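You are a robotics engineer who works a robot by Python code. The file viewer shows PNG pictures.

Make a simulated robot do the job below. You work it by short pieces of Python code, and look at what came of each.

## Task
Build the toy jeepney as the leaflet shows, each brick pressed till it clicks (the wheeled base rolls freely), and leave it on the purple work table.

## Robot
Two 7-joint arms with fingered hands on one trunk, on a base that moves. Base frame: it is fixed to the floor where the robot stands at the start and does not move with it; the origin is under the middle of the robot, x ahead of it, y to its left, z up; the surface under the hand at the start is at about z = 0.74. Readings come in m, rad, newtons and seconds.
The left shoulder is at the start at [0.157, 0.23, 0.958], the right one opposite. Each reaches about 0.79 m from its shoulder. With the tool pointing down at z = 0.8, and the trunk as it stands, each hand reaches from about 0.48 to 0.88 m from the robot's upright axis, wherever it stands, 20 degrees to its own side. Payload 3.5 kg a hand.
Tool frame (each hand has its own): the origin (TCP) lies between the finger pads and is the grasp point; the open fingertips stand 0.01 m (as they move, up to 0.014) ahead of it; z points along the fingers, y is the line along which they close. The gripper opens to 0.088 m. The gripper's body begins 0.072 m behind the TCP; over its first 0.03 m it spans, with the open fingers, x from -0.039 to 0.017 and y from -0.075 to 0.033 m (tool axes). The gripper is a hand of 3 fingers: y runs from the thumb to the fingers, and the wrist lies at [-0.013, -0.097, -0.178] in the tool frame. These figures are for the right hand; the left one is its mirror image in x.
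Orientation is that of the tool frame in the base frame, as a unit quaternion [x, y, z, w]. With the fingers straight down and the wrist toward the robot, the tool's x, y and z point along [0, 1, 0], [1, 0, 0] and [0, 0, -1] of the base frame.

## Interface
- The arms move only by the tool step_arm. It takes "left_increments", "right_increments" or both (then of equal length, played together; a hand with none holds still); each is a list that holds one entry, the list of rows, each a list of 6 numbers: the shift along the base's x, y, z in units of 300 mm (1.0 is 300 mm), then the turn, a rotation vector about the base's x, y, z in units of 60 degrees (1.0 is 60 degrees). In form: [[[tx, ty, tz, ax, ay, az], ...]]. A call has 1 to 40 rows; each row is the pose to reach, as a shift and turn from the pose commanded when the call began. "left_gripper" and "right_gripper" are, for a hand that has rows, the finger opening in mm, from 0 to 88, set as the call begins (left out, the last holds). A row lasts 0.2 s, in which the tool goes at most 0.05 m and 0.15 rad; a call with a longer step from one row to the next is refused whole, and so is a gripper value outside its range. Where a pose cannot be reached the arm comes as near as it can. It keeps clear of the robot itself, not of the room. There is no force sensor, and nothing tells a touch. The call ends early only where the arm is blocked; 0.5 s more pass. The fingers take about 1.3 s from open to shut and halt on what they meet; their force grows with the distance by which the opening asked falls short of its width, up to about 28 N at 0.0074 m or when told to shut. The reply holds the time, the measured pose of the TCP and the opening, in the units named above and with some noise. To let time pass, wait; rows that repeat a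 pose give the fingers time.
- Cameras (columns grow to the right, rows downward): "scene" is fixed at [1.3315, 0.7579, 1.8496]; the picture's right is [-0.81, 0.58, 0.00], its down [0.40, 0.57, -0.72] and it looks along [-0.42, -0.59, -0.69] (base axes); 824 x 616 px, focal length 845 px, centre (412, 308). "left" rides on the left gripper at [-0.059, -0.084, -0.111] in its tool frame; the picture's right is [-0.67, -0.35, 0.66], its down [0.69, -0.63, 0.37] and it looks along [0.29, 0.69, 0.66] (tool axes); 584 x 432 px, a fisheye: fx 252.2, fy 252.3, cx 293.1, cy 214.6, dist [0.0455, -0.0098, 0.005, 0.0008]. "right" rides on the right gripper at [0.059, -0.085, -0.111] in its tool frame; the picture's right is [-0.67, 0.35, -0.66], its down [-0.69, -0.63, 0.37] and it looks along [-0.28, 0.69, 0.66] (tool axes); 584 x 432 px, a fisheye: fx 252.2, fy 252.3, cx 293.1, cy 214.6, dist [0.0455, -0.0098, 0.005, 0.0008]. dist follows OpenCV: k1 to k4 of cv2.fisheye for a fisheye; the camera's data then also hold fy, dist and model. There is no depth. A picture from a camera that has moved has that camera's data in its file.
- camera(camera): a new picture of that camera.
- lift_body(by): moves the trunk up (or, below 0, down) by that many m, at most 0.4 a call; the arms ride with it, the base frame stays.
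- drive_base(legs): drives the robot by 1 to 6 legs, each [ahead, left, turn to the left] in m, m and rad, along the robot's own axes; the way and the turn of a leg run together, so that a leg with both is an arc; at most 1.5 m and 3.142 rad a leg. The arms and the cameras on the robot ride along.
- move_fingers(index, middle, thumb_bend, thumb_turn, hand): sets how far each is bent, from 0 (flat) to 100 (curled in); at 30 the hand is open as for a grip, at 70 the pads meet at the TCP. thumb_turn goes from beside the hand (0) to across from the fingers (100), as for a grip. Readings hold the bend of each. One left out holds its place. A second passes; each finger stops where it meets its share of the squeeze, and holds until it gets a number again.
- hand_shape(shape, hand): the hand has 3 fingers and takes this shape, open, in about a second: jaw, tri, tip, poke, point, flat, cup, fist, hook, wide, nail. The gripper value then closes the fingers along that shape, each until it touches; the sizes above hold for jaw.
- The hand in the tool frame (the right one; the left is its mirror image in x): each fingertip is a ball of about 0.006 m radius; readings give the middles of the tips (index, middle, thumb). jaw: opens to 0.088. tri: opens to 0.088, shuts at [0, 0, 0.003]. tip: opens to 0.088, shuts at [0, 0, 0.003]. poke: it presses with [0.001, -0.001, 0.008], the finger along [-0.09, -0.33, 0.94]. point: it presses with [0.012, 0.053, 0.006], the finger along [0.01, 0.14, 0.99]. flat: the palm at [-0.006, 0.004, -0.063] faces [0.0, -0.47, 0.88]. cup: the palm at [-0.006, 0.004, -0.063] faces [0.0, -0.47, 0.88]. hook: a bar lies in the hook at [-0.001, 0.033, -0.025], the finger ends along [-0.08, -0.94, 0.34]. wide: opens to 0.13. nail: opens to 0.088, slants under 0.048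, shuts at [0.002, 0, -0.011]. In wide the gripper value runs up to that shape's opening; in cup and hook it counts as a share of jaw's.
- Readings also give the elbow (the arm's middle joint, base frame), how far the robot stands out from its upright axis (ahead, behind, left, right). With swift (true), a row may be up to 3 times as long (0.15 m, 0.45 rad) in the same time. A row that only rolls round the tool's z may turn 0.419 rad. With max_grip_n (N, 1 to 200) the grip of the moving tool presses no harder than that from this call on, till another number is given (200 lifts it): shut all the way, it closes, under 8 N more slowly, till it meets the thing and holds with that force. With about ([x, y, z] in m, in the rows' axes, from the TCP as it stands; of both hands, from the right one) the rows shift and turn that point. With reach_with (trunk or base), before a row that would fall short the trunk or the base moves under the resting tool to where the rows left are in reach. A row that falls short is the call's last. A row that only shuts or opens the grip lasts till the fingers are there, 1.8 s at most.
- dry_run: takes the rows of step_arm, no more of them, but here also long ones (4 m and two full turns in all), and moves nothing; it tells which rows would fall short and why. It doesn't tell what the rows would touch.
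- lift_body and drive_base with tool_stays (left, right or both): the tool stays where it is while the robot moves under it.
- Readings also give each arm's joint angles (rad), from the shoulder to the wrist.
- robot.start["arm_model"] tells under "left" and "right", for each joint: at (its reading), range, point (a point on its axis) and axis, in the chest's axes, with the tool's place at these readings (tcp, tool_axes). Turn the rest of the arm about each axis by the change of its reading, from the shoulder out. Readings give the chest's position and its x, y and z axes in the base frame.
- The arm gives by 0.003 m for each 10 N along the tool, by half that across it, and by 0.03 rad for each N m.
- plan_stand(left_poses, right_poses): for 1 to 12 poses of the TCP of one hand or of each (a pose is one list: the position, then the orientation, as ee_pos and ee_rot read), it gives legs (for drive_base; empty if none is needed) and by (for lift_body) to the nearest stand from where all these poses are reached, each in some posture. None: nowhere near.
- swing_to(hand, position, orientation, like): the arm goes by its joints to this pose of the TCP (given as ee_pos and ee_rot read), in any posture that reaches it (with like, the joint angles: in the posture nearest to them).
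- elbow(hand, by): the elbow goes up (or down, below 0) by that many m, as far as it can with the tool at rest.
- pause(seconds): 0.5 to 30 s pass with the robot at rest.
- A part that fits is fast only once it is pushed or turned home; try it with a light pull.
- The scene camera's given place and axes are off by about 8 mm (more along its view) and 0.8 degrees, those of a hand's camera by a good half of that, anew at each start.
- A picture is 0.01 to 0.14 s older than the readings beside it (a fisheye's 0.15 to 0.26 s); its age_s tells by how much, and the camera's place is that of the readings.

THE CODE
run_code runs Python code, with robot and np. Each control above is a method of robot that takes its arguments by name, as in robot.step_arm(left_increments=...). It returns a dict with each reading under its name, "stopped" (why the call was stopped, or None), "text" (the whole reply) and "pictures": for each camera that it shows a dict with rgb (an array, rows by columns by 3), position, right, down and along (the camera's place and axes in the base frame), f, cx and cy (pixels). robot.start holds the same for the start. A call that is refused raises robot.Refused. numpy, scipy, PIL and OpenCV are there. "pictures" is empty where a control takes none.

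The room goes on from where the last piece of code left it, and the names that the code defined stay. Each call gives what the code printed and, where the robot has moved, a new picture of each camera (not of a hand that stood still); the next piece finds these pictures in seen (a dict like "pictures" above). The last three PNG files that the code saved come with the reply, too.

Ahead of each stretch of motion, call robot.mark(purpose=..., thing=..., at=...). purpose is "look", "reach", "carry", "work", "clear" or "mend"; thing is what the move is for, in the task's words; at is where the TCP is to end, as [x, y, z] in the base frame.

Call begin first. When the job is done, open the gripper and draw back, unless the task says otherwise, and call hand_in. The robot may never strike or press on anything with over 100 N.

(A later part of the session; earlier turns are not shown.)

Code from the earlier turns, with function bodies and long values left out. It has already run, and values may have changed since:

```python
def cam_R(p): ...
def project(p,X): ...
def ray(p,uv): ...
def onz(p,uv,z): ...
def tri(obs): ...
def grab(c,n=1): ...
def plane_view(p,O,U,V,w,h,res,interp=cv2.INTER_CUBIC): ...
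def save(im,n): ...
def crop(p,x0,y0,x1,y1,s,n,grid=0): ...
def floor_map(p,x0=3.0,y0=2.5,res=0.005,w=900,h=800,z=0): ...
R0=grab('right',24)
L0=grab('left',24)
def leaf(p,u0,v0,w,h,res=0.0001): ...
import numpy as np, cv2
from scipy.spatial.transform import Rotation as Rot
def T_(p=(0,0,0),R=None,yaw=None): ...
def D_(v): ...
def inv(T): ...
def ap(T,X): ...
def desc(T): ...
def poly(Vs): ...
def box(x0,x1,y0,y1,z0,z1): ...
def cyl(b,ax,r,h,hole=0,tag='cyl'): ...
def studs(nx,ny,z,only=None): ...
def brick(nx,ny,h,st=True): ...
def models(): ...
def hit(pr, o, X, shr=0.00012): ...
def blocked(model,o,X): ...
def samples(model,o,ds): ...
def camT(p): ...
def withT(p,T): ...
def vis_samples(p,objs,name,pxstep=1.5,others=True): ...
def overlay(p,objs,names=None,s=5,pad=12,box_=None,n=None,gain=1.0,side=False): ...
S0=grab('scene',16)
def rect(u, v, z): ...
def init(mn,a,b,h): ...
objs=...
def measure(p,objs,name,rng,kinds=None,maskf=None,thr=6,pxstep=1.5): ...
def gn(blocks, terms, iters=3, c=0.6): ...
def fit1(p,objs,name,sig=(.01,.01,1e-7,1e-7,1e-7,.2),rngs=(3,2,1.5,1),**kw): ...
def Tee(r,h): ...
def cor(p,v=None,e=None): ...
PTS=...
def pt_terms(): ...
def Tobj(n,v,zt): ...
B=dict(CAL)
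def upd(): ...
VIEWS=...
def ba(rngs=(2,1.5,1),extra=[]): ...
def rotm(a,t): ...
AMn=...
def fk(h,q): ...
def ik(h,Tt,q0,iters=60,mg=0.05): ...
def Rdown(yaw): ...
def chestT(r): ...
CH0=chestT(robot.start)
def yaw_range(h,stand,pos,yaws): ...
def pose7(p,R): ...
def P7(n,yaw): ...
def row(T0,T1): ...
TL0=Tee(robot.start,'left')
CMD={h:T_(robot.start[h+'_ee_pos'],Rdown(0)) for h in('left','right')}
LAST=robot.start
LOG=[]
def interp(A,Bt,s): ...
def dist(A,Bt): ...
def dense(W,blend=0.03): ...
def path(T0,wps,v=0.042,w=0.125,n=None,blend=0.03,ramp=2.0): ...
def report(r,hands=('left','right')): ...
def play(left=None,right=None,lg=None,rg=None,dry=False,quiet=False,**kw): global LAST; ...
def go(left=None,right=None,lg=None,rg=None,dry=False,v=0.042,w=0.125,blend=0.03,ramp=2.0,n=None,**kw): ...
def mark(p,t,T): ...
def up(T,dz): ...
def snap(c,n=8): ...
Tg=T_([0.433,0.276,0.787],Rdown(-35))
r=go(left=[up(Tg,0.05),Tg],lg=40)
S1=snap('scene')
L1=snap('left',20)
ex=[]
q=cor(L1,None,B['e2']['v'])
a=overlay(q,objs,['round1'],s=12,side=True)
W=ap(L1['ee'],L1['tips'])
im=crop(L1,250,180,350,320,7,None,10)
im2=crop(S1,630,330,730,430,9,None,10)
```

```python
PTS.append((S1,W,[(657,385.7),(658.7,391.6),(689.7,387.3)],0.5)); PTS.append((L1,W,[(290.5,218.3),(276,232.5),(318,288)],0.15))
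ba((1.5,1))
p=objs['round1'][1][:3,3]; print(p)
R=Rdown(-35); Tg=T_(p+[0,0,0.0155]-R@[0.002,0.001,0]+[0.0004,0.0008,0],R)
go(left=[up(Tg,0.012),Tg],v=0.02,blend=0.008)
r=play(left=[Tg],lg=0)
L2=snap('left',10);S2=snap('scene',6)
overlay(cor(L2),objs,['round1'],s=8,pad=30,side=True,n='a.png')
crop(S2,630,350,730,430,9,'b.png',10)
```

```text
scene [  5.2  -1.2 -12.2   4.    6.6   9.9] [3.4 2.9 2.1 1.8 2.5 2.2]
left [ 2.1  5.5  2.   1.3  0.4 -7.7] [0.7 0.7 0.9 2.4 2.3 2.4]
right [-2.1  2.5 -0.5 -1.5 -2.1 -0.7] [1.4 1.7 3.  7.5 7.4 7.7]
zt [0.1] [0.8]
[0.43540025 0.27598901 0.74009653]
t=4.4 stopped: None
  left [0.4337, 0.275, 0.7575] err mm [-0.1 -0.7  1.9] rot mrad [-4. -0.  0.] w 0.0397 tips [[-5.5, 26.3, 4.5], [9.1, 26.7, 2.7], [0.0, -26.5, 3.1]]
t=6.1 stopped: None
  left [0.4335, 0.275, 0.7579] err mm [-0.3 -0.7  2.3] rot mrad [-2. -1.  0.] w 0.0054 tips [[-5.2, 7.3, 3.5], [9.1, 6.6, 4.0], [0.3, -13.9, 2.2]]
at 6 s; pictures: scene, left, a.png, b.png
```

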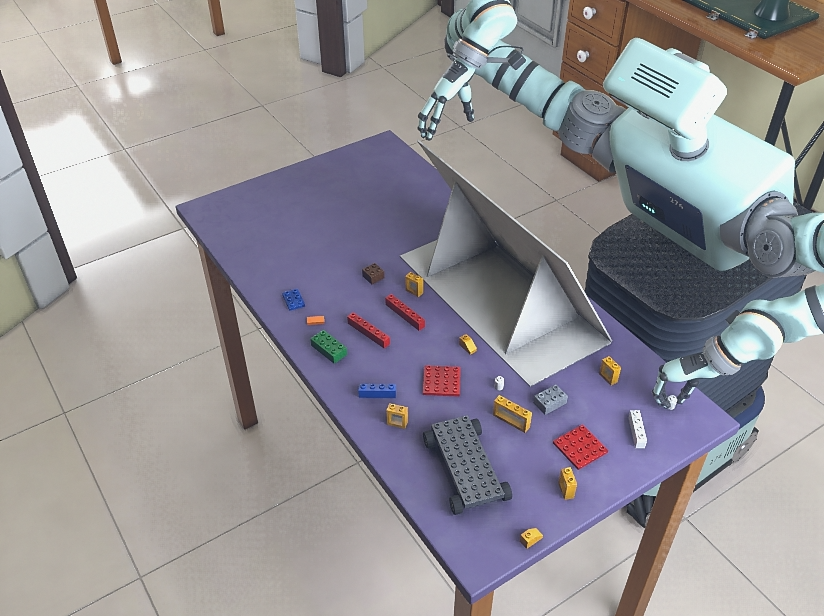

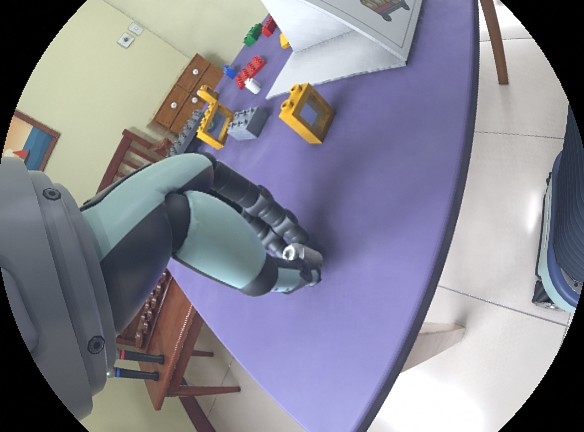

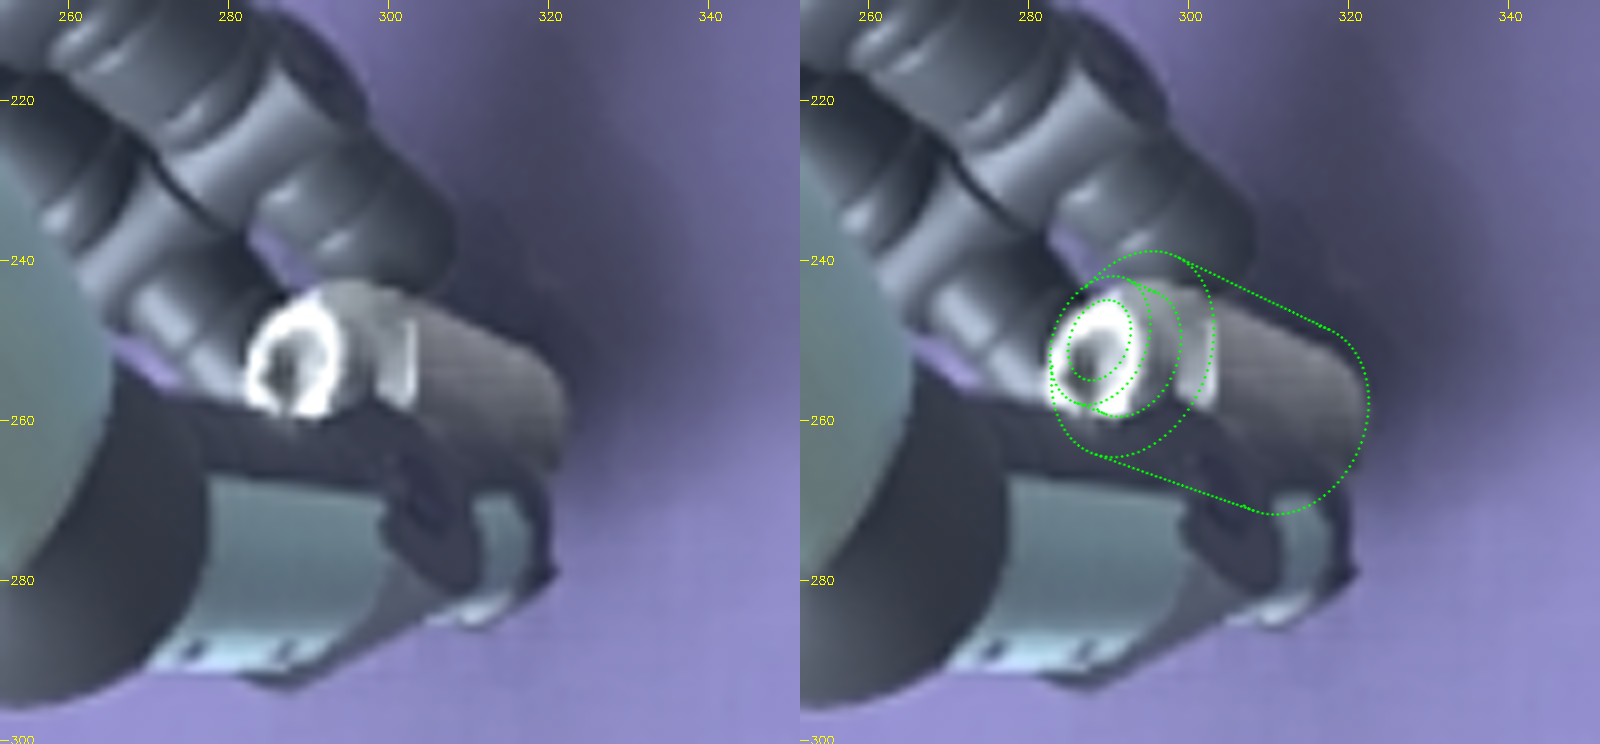

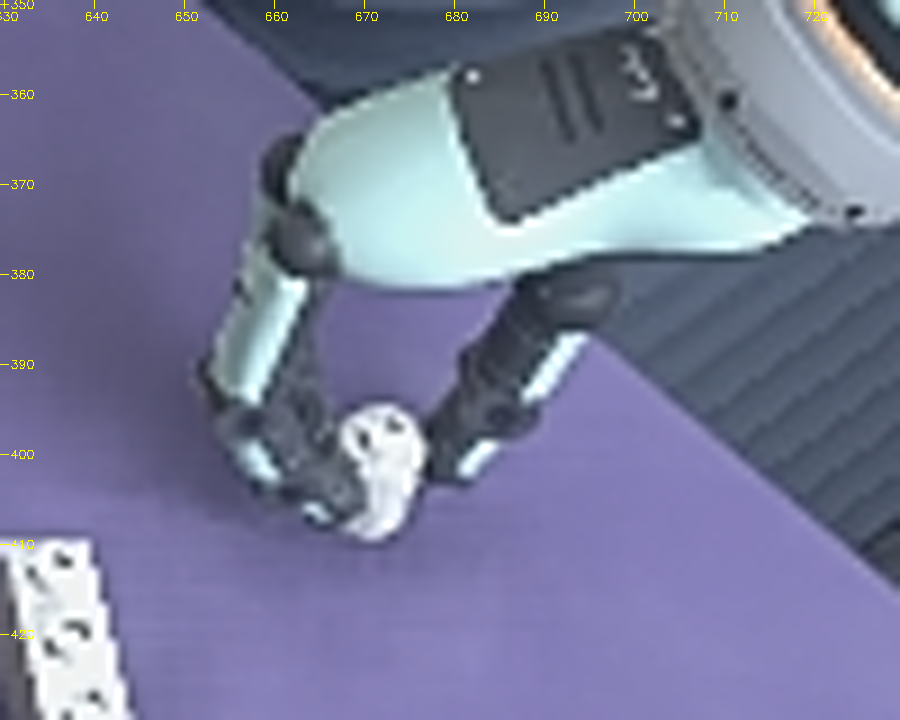

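```python
def yaw_range(h,stand,pos,yaws,CH):
    Ch=T_([stand[0],stand[1],0],yaw=stand[2])@CH; res={}
    y0=-45 if h=='left' else 45
    qs=np.array([1.2,1.6,-0.8,2.0,2.0,-1.0,0.8]) if h=='left' else AMn[h]['at']
    for seq in([y for y in yaws if y>=y0],[y for y in yaws if y<y0][::-1]):
        q=AMn[h]['at']
        for y in seq:
            q1,e,pts=ik(h,inv(Ch)@T_(pos,Rdown(stand[2]+y)),q,30); res[y]=e<1e-3
            if e<1e-3: q=q1
    return ''.join(('#' if y else '0') if res[y] else '.' for y in yaws)
yaws=list(range(-120,121,15))
for stand,CH,lab in [((1.24,-0.10,165),T_([0,0,1.03]),'upright 1.03'),((1.24,-0.10,165),up(CH0,0.12),'bowed +.12'),((1.38,-0.10,165),CH0,'as now, back')]:
    print(lab,stand)
    for n in objs:
        if n=='round1': continue
        pos=objs[n][1][:3,3]+[0,0,0.02]
        print('%7s'%n,'L',yaw_range('left',stand,pos,yaws,CH),' R',yaw_range('right',stand,pos,yaws,CH),' rel %.0f'%((np.degrees(np.arctan2(objs[n][1][1,1],objs[n][1][0,1]))-stand[2]+90)%180-90))
Sc=cor(S0); Lc=cor(L0); Rc=cor(R0)
TAB=np.array([onz(Sc,uv,0.74)[:2] for uv in[(390,130),(738,424),(473,597),(177,207)]]); print(TAB)
print('wall',[onz(Sc,uv,0).round(3) for uv in[(68,283),(25,318),(0,335)]])
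print('coffee',tri([(Lc,(301.5,141.5)),(Rc,(229,72))]))
print('leaf',tri([(Sc,(567,262.5)),(Lc,(363,205))]),tri([(Sc,(417,140)),(Rc,(317.5,245))]),[onz(Sc,uv,0.743).round(3) for uv in[(400,256),(531,385),(612,341)]])
```

```text
upright 1.03 (1.24, -0.1, 165)
    car L .#######0###.....  R ########0###.####  rel -4
 round2 L ...#####0###.....  R .....###0##......  rel -75
 slope1 L .................  R ########0#.######  rel -75
 slope2 L ..######0#####...  R .......#0##......  rel 17
   grey L .................  R ......##0#.......  rel -78
   blue L ########0#####...  R ########0########  rel 69
   red1 L ########0###.....  R ......##0####...#  rel 26
   red2 L ########0######..  R .........###.....  rel 21
 bplate L ########0#.#...#.  R ............#....  rel 2
   tile L ########0######..  R ........0#####...  rel 75
    scr L ....####0#.......  R ...#####0##..##..  rel 32
   winA L ########0#####...  R ########0####.###  rel 52
   winB L .#######0#######.  R .................  rel 28
   winC L .................  R ..######0#..##...  rel -11
   winD L .................  R .................  rel 11
  roofA L ########0#####...  R ...#####0###..###  rel -24
  roofB L .................  R .....###0#.......  rel 11
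  green L ########0####....  R .....###0#####..#  rel 24
  brown L ########0######..  R .................  rel 17
  white L .................  R .................  rel -21
bowed +.12 (1.24, -0.1, 165)
    car L ########0####....  R ########..###....  rel -4
 round2 L ########0#####...  R .#######0###..###  rel -75
 slope1 L ...####..........  R #######.0##......  rel -75
 slope2 L ########0###.##.#  R ....####0####..##  rel 17
   grey L ...#####0##......  R ..######0##..###.  rel -78
   blue L ########0###.....  R ########0#..#####  rel 69
   red1 L ########.#####...  R .....###0#####..#  rel 26
   red2 L ########0###.....  R ......##0####...#  rel 21
 bplate L #######..........  R ...........####..  rel 2
   tile L #####............  R ........0######..  rel 75
    scr L ########0####....  R ########0###.####  rel 32
   winA L ########0........  R ########0...#####  rel 52
   winB L ########0####.###  R .........###.....  rel 28
   winC L .....##..........  R ########0##.#####  rel -11
   winD L .................  R .................  rel 11
  roofA L ########0##.#....  R ########0########  rel -24
  roofB L ......#..........  R .#######0##.####.  rel 11
  green L ####.............  R ....####0########  rel 24
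  brown L ########0####....  R .................  rel 17
  white L .................  R .....###0........  rel -21
as now, back (1.38, -0.1, 165)
    car L .#######0###.....  R ########0##...###  rel -4
 round2 L ....####0###.....  R ......##0#.......  rel -75
 slope1 L .................  R ########0#...####  rel -75
 slope2 L ...#####0#####...  R .................  rel 17
   grey L .................  R .................  rel -78
   blue L ########0#####...  R .#######0####..##  rel 69
   red1 L ########0#####...  R .......#0###.....  rel 26
   red2 L ########0#######.  R .................  rel 21
 bplate L .#.#####0####....  R .................  rel 2
   tile L ########0####....  R ........0####....  rel 75
    scr L ....####0#.......  R ....####0##......  rel 32
   winA L ########0#####...  R ########0####.###  rel 52
   winB L ..######0#######.  R .................  rel 28
   winC L .................  R ...#####0#.......  rel -11
   winD L .................  R .................  rel 11
  roofA L ########0######..  R .....###0###.....  rel -24
  roofB L .................  R ......##0........  rel 11
  green L ########0###.....  R .....###0####....  rel 24
  brown L .#######0#######.  R .................  rel 17
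  white L .................  R .................  rel -21
[[ 0.3151854  -0.71879075]
 [ 0.37098724  0.37263781]
 [ 0.92330352  0.3497552 ]
 [ 0.87053149 -0.74009217]]
wall [array([ 1.031, -1.568,  0.   ]), array([ 1.198, -1.487,  0.   ]), array([ 1.285, -1.457,  0.   ])]
coffee (array([1.52435137, 0.16843644, 0.44241473]), [array([0.6, 0.7]), array([ 0.7, -0.5])])
leaf (array([0.55471516, 0.107042  , 1.00561093]), [array([-0.1, -0. ]), array([-0.1,  0.2])]) (array([ 0.53403243, -0.31229253,  1.00379518]), [array([-0.3, -0.4]), array([-1.1, -0.1])]) [array([ 0.576, -0.313,  0.743]), array([0.594, 0.105, 0.743]), array([0.403, 0.114, 0.743])]
at 6 s; pictures: none, as the robot has not moved
```

```python
mark('carry','white round brick',[0.47,0.22,1.05])
Tc=T_([0.47,0.22,0.98],Rdown(-20))
go(left=[up(CMD['left'],0.07),Tc],dry=True)
r=go(left=[up(CMD['left'],0.07),Tc])
r=robot.lift_body(by=0.07); LAST=r; print(r['text'])
L3=snap('left',10); crop(L3,250,210,350,300,8,'a.png',10)
```

```text
every row is in reach
t=8.2 stopped: None
  left [0.4694, 0.2186, 0.9821] err mm [-0.6 -1.4  2.1] rot mrad [-0. -3. -2.] w 0.0016 tips [[-4.7, -5.6, 0.4], [12.4, 11.9, 5.2], [1.6, -7.1, 1.2]]
clock: 9.6
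left_ee_pos: [0.4712, 0.2193, 1.0494]
left_ee_rot: [0.82, 0.572, -0.001, -0.004]
left_grip_width: 0.0027
left_shape: jaw
left_bend: [75.0, 60.0, 68.0, 100.0]
left_fingertips: [[-0.0043, -0.0066, -0.0002], [0.0069, 0.0153, 0.0049], [0.0028, -0.005, 0.0009]]
left_joint angles: [0.297, 2.416, 0.375, 2.07, 2.433, -0.967, 0.716]
left_elbow: [0.147, 0.432, 1.2499]
right_ee_pos: [0.4868, -0.2801, 1.0981]
right_ee_rot: [0.707, 0.707, -0.002, -0.001]
right_grip_width: 0.0876
right_shape: jaw
right_bend: [30.0, 30.0, 30.0, 97.0]
right_fingertips: [[0.0047, 0.0492, 0.0031], [-0.0087, 0.0496, 0.0032], [0.0001, -0.0498, 0.0009]]
right_joint angles: [1.874, 1.634, -0.806, 2.016, -2.176, 2.011, -2.929]
right_elbow: [0.2338, -0.4964, 1.138]
trunk travel left (down, up): [-0.12, 0.335]
robot x, y, heading: [0.0005, 0.0016, -0.003]
stands out: [0.551, 0.238, 0.508, 0.56]
chest position: [0.062, -0.0004, 1.032]
chest axes: [[0.9559, 0.0001, -0.2938], [0.0, 1.0, 0.0005], [0.2938, -0.0005, 0.9559]]
at 10 s; pictures: scene, right, left, a.png
```

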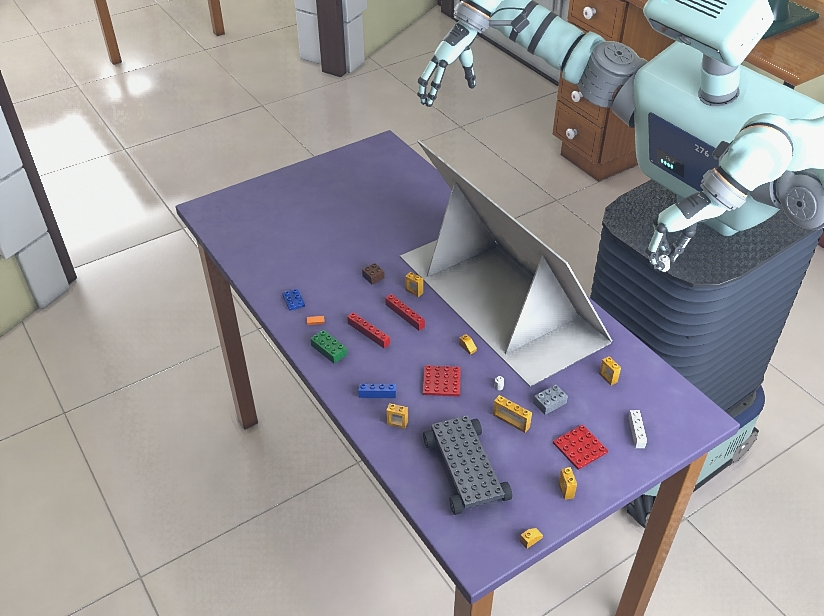

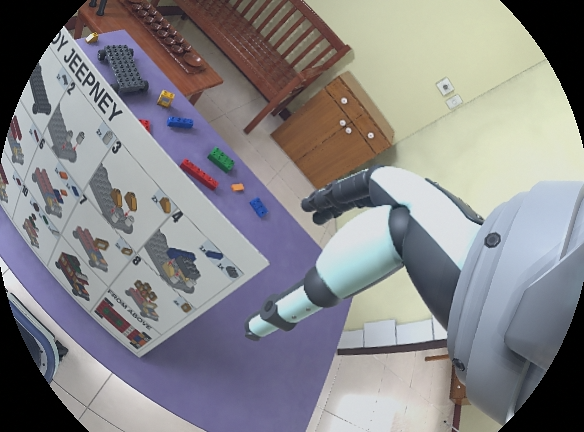

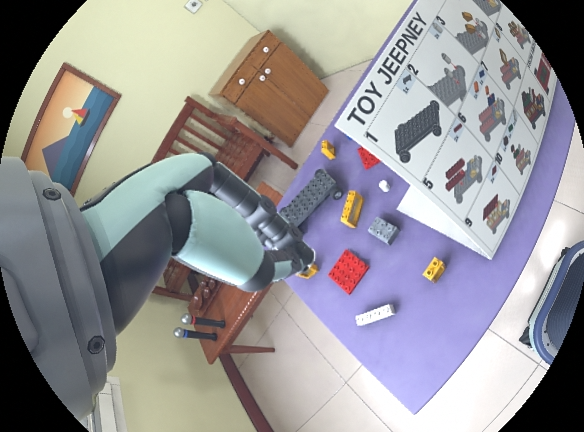

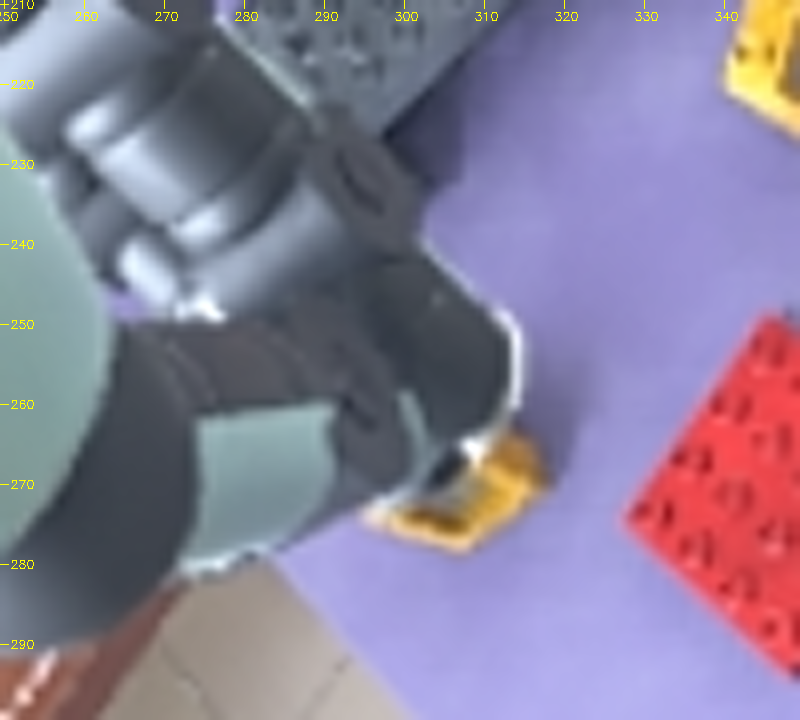

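```python
S3=snap('scene',3)
im=crop(S3,640,225,705,285,14,None,10)
W=ap(Tee(LAST,'left'),LAST['left_fingertips'])
im2=im.copy()
for X in W:
    u=project(cor(S3),X); cv2.circle(im2,(int((u[0]-640+.5)*14),int((u[1]-225+.5)*14)),int(14*845*0.006/np.linalg.norm(X-S1['position'])),(0,255,0),1)
save(np.hstack([im,im2]),'a.png')
```

```text
at 10 s; pictures: a.png
```

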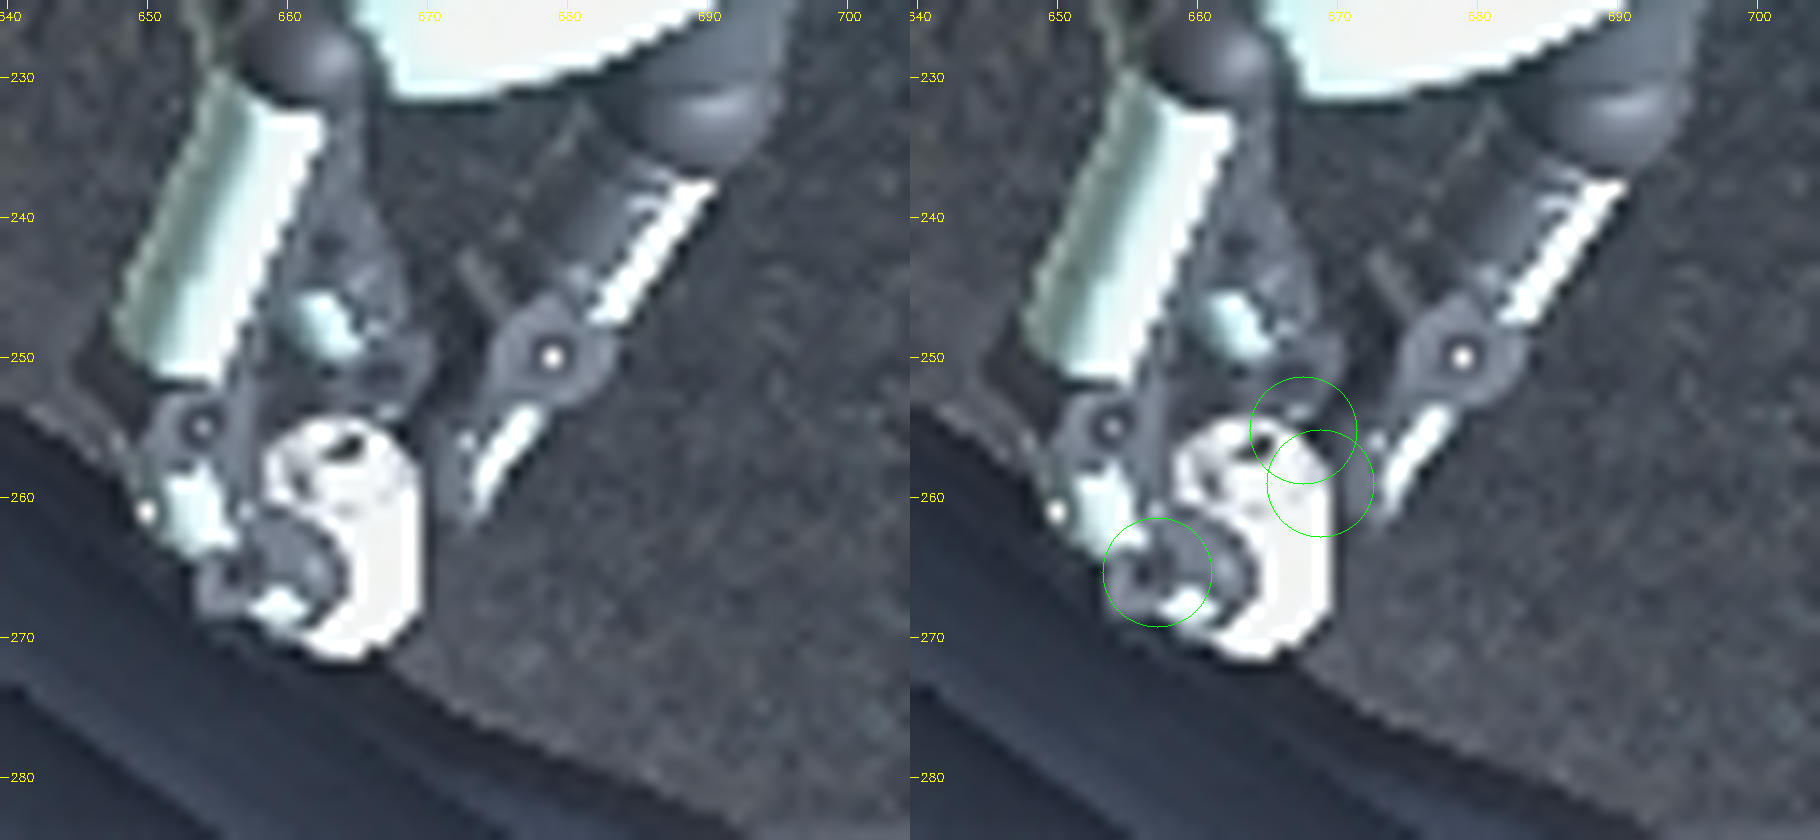

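```python
CMD['left']=up(CMD['left'],0.07); CMD['right']=T_(LAST['right_ee_pos'],Rdown(0))
Tg=T_([0.455,0.265,0.768],Rdown(-25))
go(left=[up(Tg,0.05),Tg],dry=True)
mark('mend','white round brick',up(Tg,-0.01))
r=go(left=[up(Tg,0.05),Tg],v=0.035)
L4=snap('left',6);S4=snap('scene',6)
a=crop(L4,250,210,350,300,8,None,10); b=crop(S4,625,360,705,432,10,None,10); save(np.hstack([a,b]),'a.png')
```

```text
every row is in reach
t=12.2 stopped: None
  left [0.4534, 0.2639, 0.7687] err mm [-1.6 -1.1  0.7] rot mrad [0. 0. 4.] w 0.0 tips [[-4.4, -11.2, -2.8], [6.8, 6.8, 3.6], [3.7, 3.3, -2.3]]
at 13 s; pictures: scene, left, a.png
```

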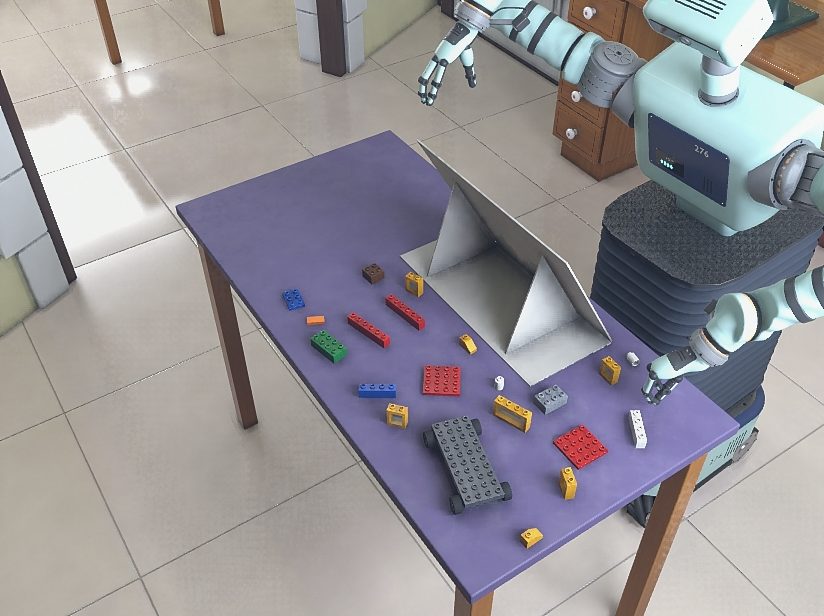

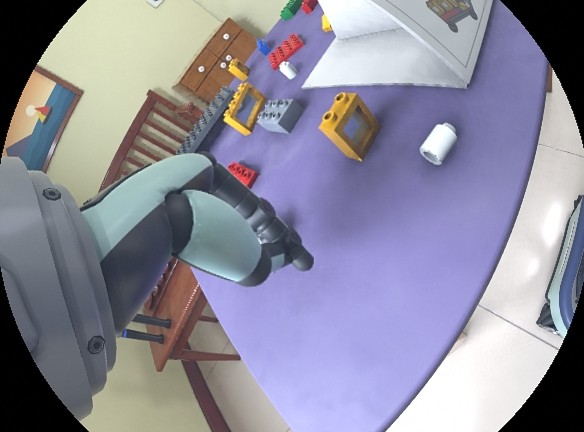

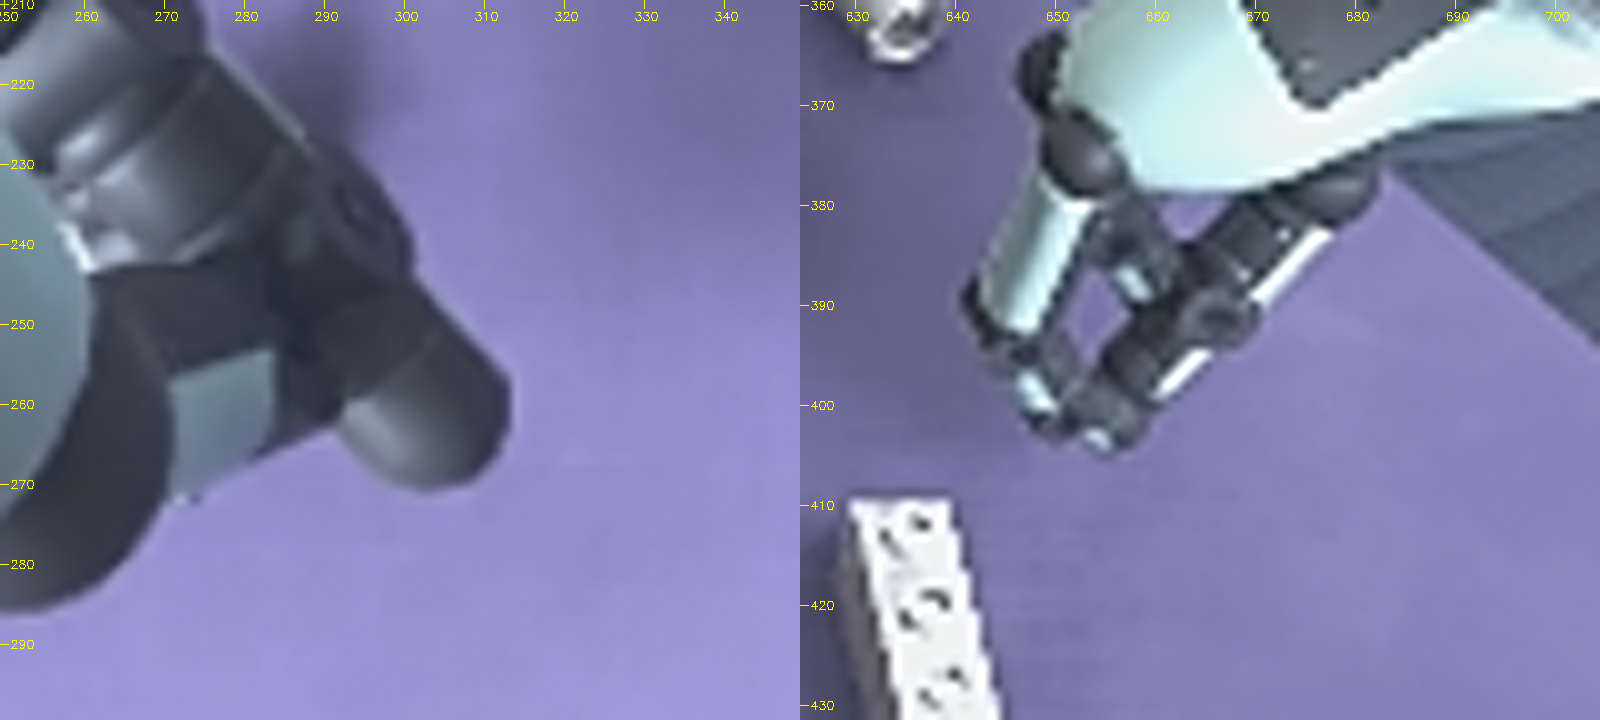

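```python
L5=snap('left',6);S5=snap('scene',6)
a=np.hstack([crop(L4,400,100,480,190,7,None,10),crop(L5,400,100,480,190,7,None,10),crop(S5,595,330,655,393,10,None,10)]); save(a,'a.png')
for n in('winD','white','grey'):
    o=dict(objs); fit1([cor(L5),cor(S5)],o,n); print(n,desc(objs[n][1]),desc(o[n][1]))
```

```text
winD mm[472.02 170.87 740.10] yaw -94.29 pitch 0.00 roll 0.00 mm[472.13 170.26 740.10] yaw -94.10 pitch 0.00 roll 0.00
white mm[521.12 283.41 740.10] yaw -126.24 pitch 0.00 roll 0.00 mm[521.01 283.42 740.10] yaw -126.44 pitch 0.00 roll 0.00
grey mm[593.52 152.16 740.10] yaw 176.76 pitch 0.00 roll 0.00 mm[593.51 151.66 740.10] yaw 176.63 pitch 0.00 roll 0.00
at 13 s; pictures: a.png
```

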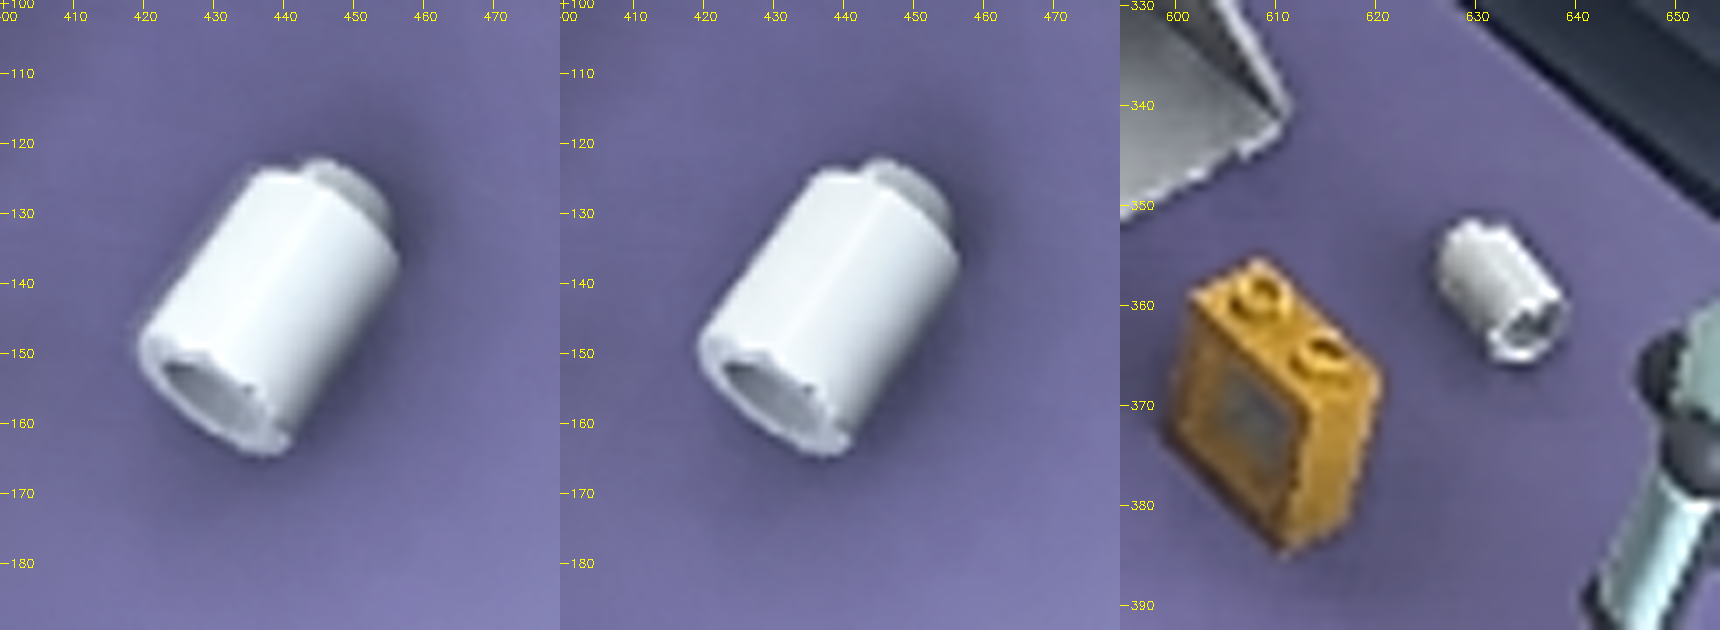

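```python
VIEWS[:]=[(p,[n for n in ns]) for p,ns in VIEWS]
VIEWS.append((L5,['winD','grey','scr','round2','roofA','winA','blue','green'])); ba((2,1.5,1))
q5=cor(L5,None,B['e3']['v']); 
bot=tri([(q5,(429.5,156)),(cor(S5),(634.7,362))]); top=tri([(q5,(448,128.5)),(cor(S5),(629.5,355))]); print(bot,top)
zt=0.74+B['zt']['v'][0]
ax=top[0]-bot[0]; ax[2]=0; ax/=np.linalg.norm(ax); b0=bot[0].copy(); b0[2]=zt+0.0078
o=dict(objs); o['round1']=('round',T_(b0,np.array([[0,0,1],np.cross(ax,[0,0,1]),ax]).T))
print(fit1([q5,cor(S5)],o,'round1',sig=(.001,.01,.01,.3,1e-7,1e-7),rngs=(3,2,1.5,1)))
Tl=o['round1'][1]; print(Tl.round(4))
overlay(q5,o,['round1'],s=10,side=True,n='a.png')
ax=Tl[:3,2]; ctr=ap(Tl,[0,0,0.0105]); yawc=np.degrees(np.arctan2(ax[1],ax[0]))+90; print(ctr,yawc)
def Rlean(yaw,lean): # lean>0: hand's body tips toward the tool's +x side (left when facing along yaw)
    return Rot.from_euler('z',yaw,degrees=True).as_matrix()@Rot.from_euler('x',-lean,degrees=True).as_matrix()@Rdown(0)
for lean in(-10,-20,-30):
  Tp=T_(ctr+[0,0,0.003],Rlean(yawc,lean))
  for yw2,pos in[(-20,(0.45,0.25,0.752)),(0,(0.45,0.25,0.752))]:
    Te=T_(pos,Rlean(yw2,lean+90))
    s=path(CMD['left'],[up(CMD['left'],0.04),up(Tp,0.05),Tp,up(Tp,0.05),up(Te,0.05),Te],v=0.05,w=0.15,ramp=0)
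    print(lean,yw2,len(s)); play(left=s,dry=True)
```

```text
scene [  5.6  -1.5 -12.2   4.    6.2  10.4] [3.4 2.8 2.  1.8 2.4 2.1]
left [ 2.1  5.4  1.9  1.1  0.8 -7.1] [0.7 0.7 0.9 2.2 2.  2.2]
right [-2.1  2.5 -0.5 -1.5 -2.1 -0.7] [1.4 1.7 3.  7.5 7.4 7.7]
zt [-0.] [0.8]
(array([0.41312621, 0.17796658, 0.74862808]), [array([ 0.2, -1.1]), array([0.2, 0.3])]) (array([0.40736535, 0.15885405, 0.74898365]), [array([-0.4,  1.7]), array([-0.3, -0.5])])
({'v': array([ 5.32420186e-04,  4.81153817e-05, -6.79432845e-04,  1.78500248e-02,
        0.00000000e+00,  0.00000000e+00]), 'sig': (0.001, 0.01, 0.01, 0.3, 1e-07, 1e-07), 'sd': array([4.67042784e-04, 3.38189714e-04, 2.41346473e-04, 1.53376791e-02,
       1.00000000e-07, 1.00000000e-07])}, [(130, 136, 0.33), (42, 42, 0.48)])
[[ 0.     -0.9625 -0.2715  0.4133]
 [ 0.      0.2715 -0.9625  0.1786]
 [ 1.      0.      0.      0.7483]
 [ 0.      0.      0.      1.    ]]
[0.41042592 0.16852526 0.74828374] -15.751033135794373
-10 -20 15
left hand would fall short: row 14, 15 (row 14: joint 1, 2 at its end (1 is at the shoulder); short by 0.003 m and 0.035 rad; another posture of the arm reaches the last pose; with reach_with the robot looks for a place from which the rows are in reach)
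-10 0 15
left hand would fall short: row 10, 11, 12, 13, 14, 15 (row 10: joint 1, 7 at its end (1 is at the shoulder); short by 0.004 m and 0.052 rad; another posture of the arm reaches the last pose; with reach_with the robot looks for a place from which the rows are in reach)
-20 -20 15
left hand would fall short: row 3, 4, 15 (row 3: joint 1, 2, 4 at its end (1 is at the shoulder); short by 0.007 m and 0.017 rad; another posture of the arm reaches the last pose; with reach_with the robot looks for a place from which the rows are in reach)
-20 0 16
left hand would fall short: row 4, 12, 13, 14, 15, 16 (row 4: joint 1, 2, 4 at its end (1 is at the shoulder); short by 0.029 m and 0.035 rad; another posture of the arm reaches the last pose; with reach_with the robot looks for a place from which the rows are in reach)
-30 -20 16
left hand would fall short: row 4, 5, 6 (row 4: joint 1, 2, 4 at its end (1 is at the shoulder); short by 0.023 m and 0.105 rad; another posture of the arm reaches the last pose; with reach_with the robot looks for a place from which the rows are in reach)
-30 0 17
left hand would fall short: row 4, 5, 6, 15, 16, 17 (row 4: joint 1, 2, 4 at its end (1 is at the shoulder); short by 0.015 m and 0.07 rad; another posture of the arm reaches the last pose; with reach_with the robot looks for a place from which the rows are in reach)
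at 13 s; pictures: scene, a.png
```

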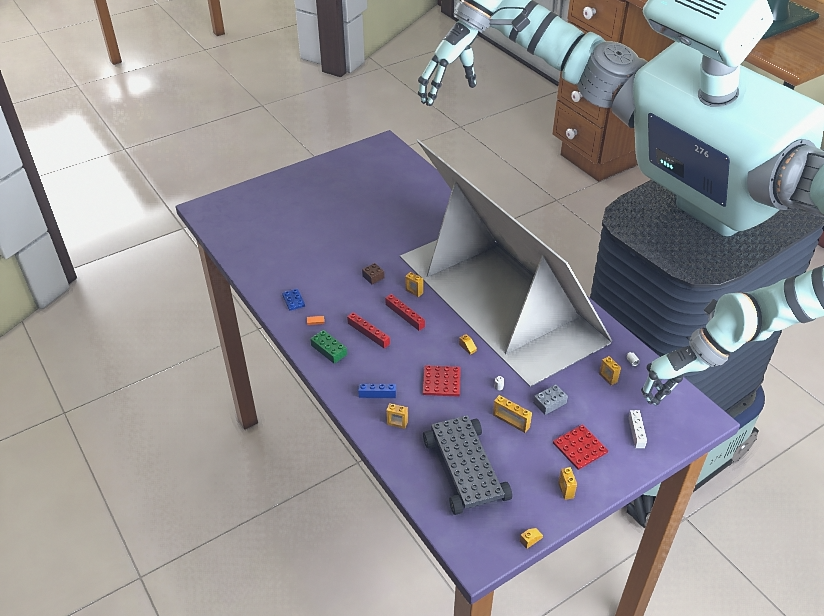

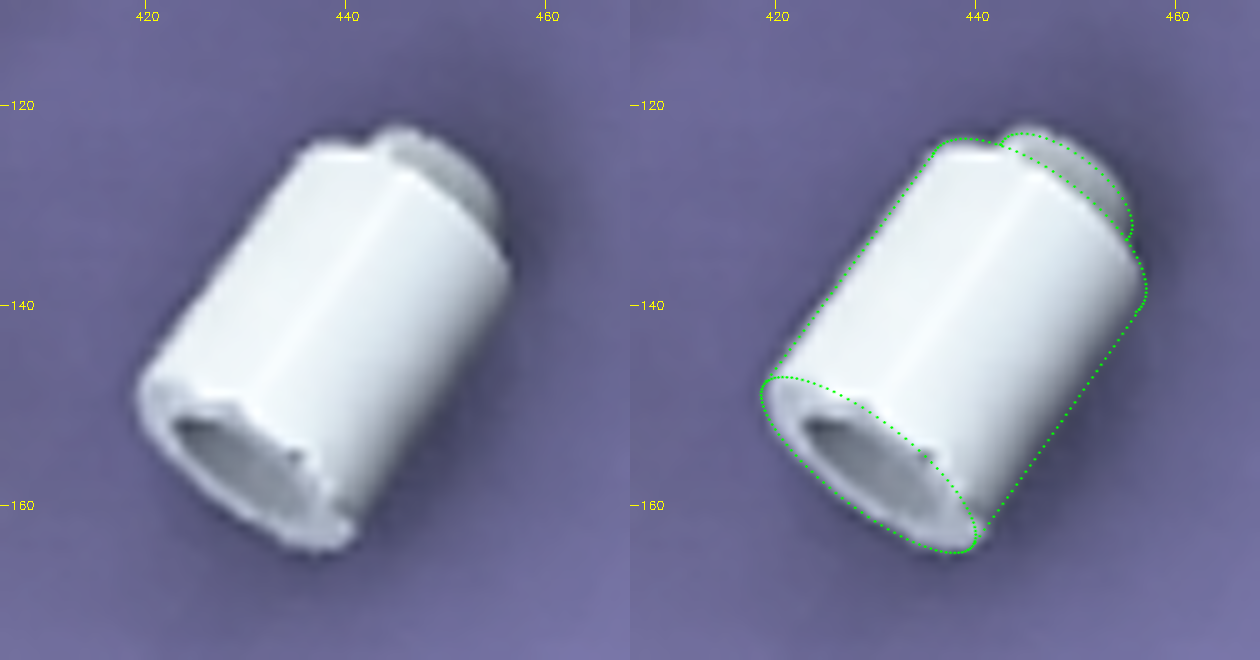

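```python
def sh(T,d): o=T.copy(); o[:3,3]+=d; return o
for d in[(0.08,0,0),(0.13,0,0),(0.10,0.06,0),(0.10,-0.06,0)]:
 for lean in(-22,):
  Tp=T_(ctr+[0,0,0.003],Rlean(yawc,lean))
  for yw2,pos in[(-15,(0.43,0.23,0.752)),(-35,(0.43,0.23,0.752))]:
    Te=T_(pos,Rlean(yw2,lean+90)); Tf=T_(pos,Rdown(-20))
    s=path(CMD['left'],[sh(T,d) for T in[up(CMD['left'],0.04),up(Tp,0.05),Tp,up(Tp,0.05),up(Te,0.05),Te,up(Te,0.05),up(Tf,0.05),Tf]],v=0.05,w=0.15,ramp=0)
    print(d,lean,yw2,len(s),end=' '); play(left=s,dry=True)
print(LAST['left_joint angles'])
```

```text
(0.08, 0, 0) -22 -15 25 left hand would fall short: row 4, 5, 6, 16 (row 4: joint 1, 2 at its end (1 is at the shoulder); short by 0.013 m and 0.052 rad; another posture of the arm reaches the last pose; with reach_with the robot looks for a place from which the rows are in reach)
(0.08, 0, 0) -22 -35 25 left hand would fall short: row 4, 5, 6, 12, 13, 14, 15, 16, 17, 18, 19, 20, 24 (row 4: joint 1, 2 at its end (1 is at the shoulder); short by 0.015 m and 0.052 rad; another posture of the arm reaches the last pose; with reach_with the robot looks for a place from which the rows are in reach)
(0.13, 0, 0) -22 -15 26 left hand would fall short: row 5, 6, 7, 13, 14, 15, 16, 17, 18, 19, 20, 21 (row 5: joint 1, 2 at its end (1 is at the shoulder); short by 0.031 m and 0.122 rad; another posture of the arm reaches the last pose; with reach_with the robot looks for a place from which the rows are in reach)
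(0.13, 0, 0) -22 -35 26 left hand would fall short: row 5, 6, 7, 13, 14, 15, 16, 17, 18, 19, 20, 21, 22 (row 5: joint 1, 2 at its end (1 is at the shoulder); short by 0.034 m and 0.122 rad; another posture of the arm reaches the last pose; with reach_with the robot looks for a place from which the rows are in reach)
(0.1, 0.06, 0) -22 -15 26 left hand would fall short: row 13, 14, 15, 16, 17, 18, 19, 20, 21, 22, 26 (row 13: joint 1, 5 at its end (1 is at the shoulder); short by 0.006 m and 0.122 rad; another posture of the arm reaches the last pose; with reach_with the robot looks for a place from which the rows are in reach)
(0.1, 0.06, 0) -22 -35 26 left hand would fall short: row 13, 14, 15, 16, 17, 18, 19, 20, 21, 22 (row 13: joint 1, 5 at its end (1 is at the shoulder); short by 0.008 m and 0.192 rad; another posture of the arm reaches the last pose; with reach_with the robot looks for a place from which the rows are in reach)
(0.1, -0.06, 0) -22 -15 26 left hand would fall short: row 4, 5, 6, 7, 8, 9, 16, 17, 18, 23, 24, 25, 26 (row 4: joint 1, 2 at its end (1 is at the shoulder); short by 0.029 m and 0.105 rad; another posture of the arm reaches the last pose; with reach_with the robot looks for a place from which the rows are in reach)
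(0.1, -0.06, 0) -22 -35 26 left hand would fall short: row 4, 5, 6, 7, 8, 9, 13, 14, 15, 16, 17, 18, 19, 20, 21, 26 (row 4: joint 1, 2 at its end (1 is at the shoulder); short by 0.032 m and 0.122 rad; another posture of the arm reaches the last pose; with reach_with the robot looks for a place from which the rows are in reach)
[-0.78, 2.265, 0.592, 2.248, 0.733, -0.476, 1.513]
at 13 s; pictures: scene
```

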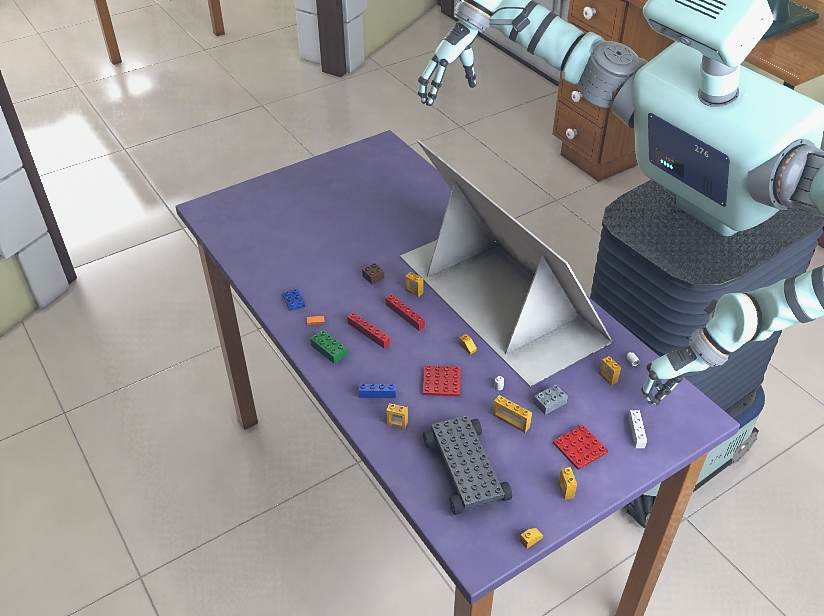

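```python
def bfk(h,Q):
    m=AMn[h]; N=len(Q); R=np.tile(np.eye(3),(N,1,1)); t=np.zeros((N,3)); pts=[];axs=[]
    for i in range(7):
        a=m['ax'][i];p=m['pt'][i]; pts.append(R@p+t); axs.append(R@a)
        K=np.array([[0,-a[2],a[1]],[a[2],0,-a[0]],[-a[1],a[0],0]]); th=(Q[:,i]-m['at'][i])[:,None,None]
        Ri=np.eye(3)+np.sin(th)*K+(1-np.cos(th))*(K@K); t=t+np.einsum('nij,nj->ni',R,p-Ri@p); R=R@Ri
    return R@m['T'][:3,:3],R@m['T'][:3,3]+t,np.stack(pts,1),np.stack(axs,1)
def bik(h,Tt,Q=None,N=300,iters=40,mg=0.03):
    rg=AMn[h]['rg']; Q=np.random.default_rng(0).uniform(rg[:,0],rg[:,1],(N,7)) if Q is None else np.array(Q,float)
    for it in range(iters):
        R,t,pts,axs=bfk(h,Q); e=np.hstack([Tt[:3,3]-t,0.2*Rot.from_matrix(Tt[:3,:3]@R.transpose(0,2,1)).as_rotvec()])
        J=np.concatenate([np.cross(axs,t[:,None]-pts),0.2*axs],2).transpose(0,2,1)
        dq=(J.transpose(0,2,1)@np.linalg.solve(J@J.transpose(0,2,1)+2e-4*np.eye(6),e[...,None]))[...,0]
        dq*=np.minimum(1,0.5/(np.abs(dq).max(1,keepdims=True)+1e-9)); Q=np.clip(Q+dq,rg[:,0]+mg,rg[:,1]-mg)
    ok=np.linalg.norm(e,axis=1)<1e-3
    return Q,ok,pts
def margin(h,Q): rg=AMn[h]['rg']; return np.minimum(Q-rg[:,0],rg[:,1]-Q).min(-1)
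def postures(h,T,Ch,N=400,show=True):
    Q,ok,pts=bik(h,inv(Ch)@T,N=N); Q=Q[ok]; el=ap(Ch,pts[ok,3]); out={}
    for q,e in zip(Q,el):
        key=('N' if q[1]<1.96 else 'F')+('+' if q[5]>0 else '-')
        out.setdefault(key,[]).append((margin(h,q),q,e))
    if show:
        for k in sorted(out):
            v=sorted(out[k],key=lambda x:-x[0]); z=[x[2][2] for x in v]
            print('   ',k,len(v),'elbow z %.2f-%.2f'%(min(z),max(z)),'best mg %.2f'%v[0][0],v[0][1].round(2),v[0][2].round(2))
    return out
CH1=chestT(LAST)
for d in[(0,0,0),(-0.10,0,0),(-0.10,0.08,0)]:
    Ch=T_(d)@CH1; print(d)
    for nm,T in[('pick',T_(ctr+[0,0,0.003],Rlean(yawc,-22))),('set',T_((0.43,0.23,0.752),Rlean(-15,68))),('regrip',T_((0.43,0.23,0.755),Rdown(-20)))]:
        print('  ',nm); postures('left',T,Ch)
```

```text
(0, 0, 0)
   pick
    N+ 13 elbow z 0.72-0.74 best mg 0.05 [ 0.16 -0.33 -0.27  2.47  1.92  1.97  1.97] [0.08 0.13 0.74]
    N- 46 elbow z 0.72-0.74 best mg 0.05 [ 0.15 -0.35 -0.27  2.47  0.05 -1.96  0.1 ] [0.08 0.13 0.74]
   set
    N+ 88 elbow z 0.72-1.07 best mg 0.64 [ 0.36  1.4  -0.64  1.88 -0.35  0.65  2.3 ] [0.16 0.53 0.95]
    N- 114 elbow z 0.72-1.07 best mg 0.65 [ 0.14  0.66  0.16  1.86  2.21 -1.34  0.48] [0.09 0.43 0.78]
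   regrip
    F- 19 elbow z 1.12-1.17 best mg 0.18 [-0.95  2.36  0.74  2.34  0.61 -0.73  1.89] [0.26 0.46 1.13]
    N+ 42 elbow z 0.72-1.05 best mg 0.09 [0.34 0.17 0.18 2.43 2.67 2.33 2.13] [0.14 0.29 0.73]
    N- 96 elbow z 0.72-1.15 best mg 0.09 [ 0.31  0.54  0.02  2.42  1.26 -2.04  0.87] [0.14 0.39 0.76]
(-0.1, 0, 0)
   pick
    N+ 50 elbow z 0.73-1.18 best mg 0.36 [ 0.56  0.08 -0.22  2.16  2.13  2.15  2.26] [0.11 0.24 0.74]
    N- 101 elbow z 0.73-1.18 best mg 0.36 [ 0.54 -0.04 -0.16  2.15  0.37 -2.1   0.46] [0.09 0.21 0.73]
   set
    N+ 96 elbow z 0.75-1.06 best mg 0.98 [ 1.14  1.35 -1.46  1.53  0.09  0.81  1.99] [0.17 0.5  0.99]
    N- 127 elbow z 0.75-1.06 best mg 0.80 [ 0.52  0.4   0.35  1.51  2.06 -1.75  0.62] [0.11 0.35 0.76]
   regrip
    F+ 4 elbow z 1.11-1.13 best mg 0.05 [-1.04  2.52  0.88  1.94 -2.49  0.5  -1.87] [0.2  0.43 1.12]
    F- 14 elbow z 1.11-1.13 best mg 0.06 [-1.09  2.5   0.95  1.94  0.94 -0.53  1.48] [0.19 0.44 1.12]
    N+ 86 elbow z 0.75-1.15 best mg 0.33 [ 1.37  1.41 -1.37  2.1  -2.54  0.91 -2.38] [0.18 0.49 1.03]
    N- 92 elbow z 0.74-1.16 best mg 0.45 [ 0.57  0.53 -0.02  2.06  1.21 -1.93  0.74] [0.12 0.37 0.78]
(-0.1, 0.08, 0)
   pick
    N+ 70 elbow z 0.74-1.19 best mg 0.48 [ 0.71  0.12 -0.49  2.03  2.04  2.29  2.47] [0.15 0.32 0.75]
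    N- 98 elbow z 0.74-1.19 best mg 0.48 [ 0.72  0.14 -0.51  2.03  0.6  -2.31  1.04] [0.15 0.32 0.76]
   set
    N+ 92 elbow z 0.74-1.07 best mg 0.85 [ 1.1   1.24 -1.34  1.66  0.09  0.51  2.12] [0.18 0.56 0.96]
    N- 130 elbow z 0.74-1.07 best mg 0.87 [ 0.49  0.57 -0.06  1.63  1.99 -1.23  0.54] [0.1  0.47 0.77]
   regrip
    N+ 57 elbow z 0.75-1.16 best mg 0.38 [ 0.64 -0.02  0.07  2.06  2.48  2.18  2.2 ] [0.13 0.3  0.75]
    N- 94 elbow z 0.75-1.17 best mg 0.45 [ 0.64  0.08  0.01  2.06  0.93 -2.16  0.67] [0.13 0.32 0.75]
at 13 s; pictures: none, as the robot has not moved
```

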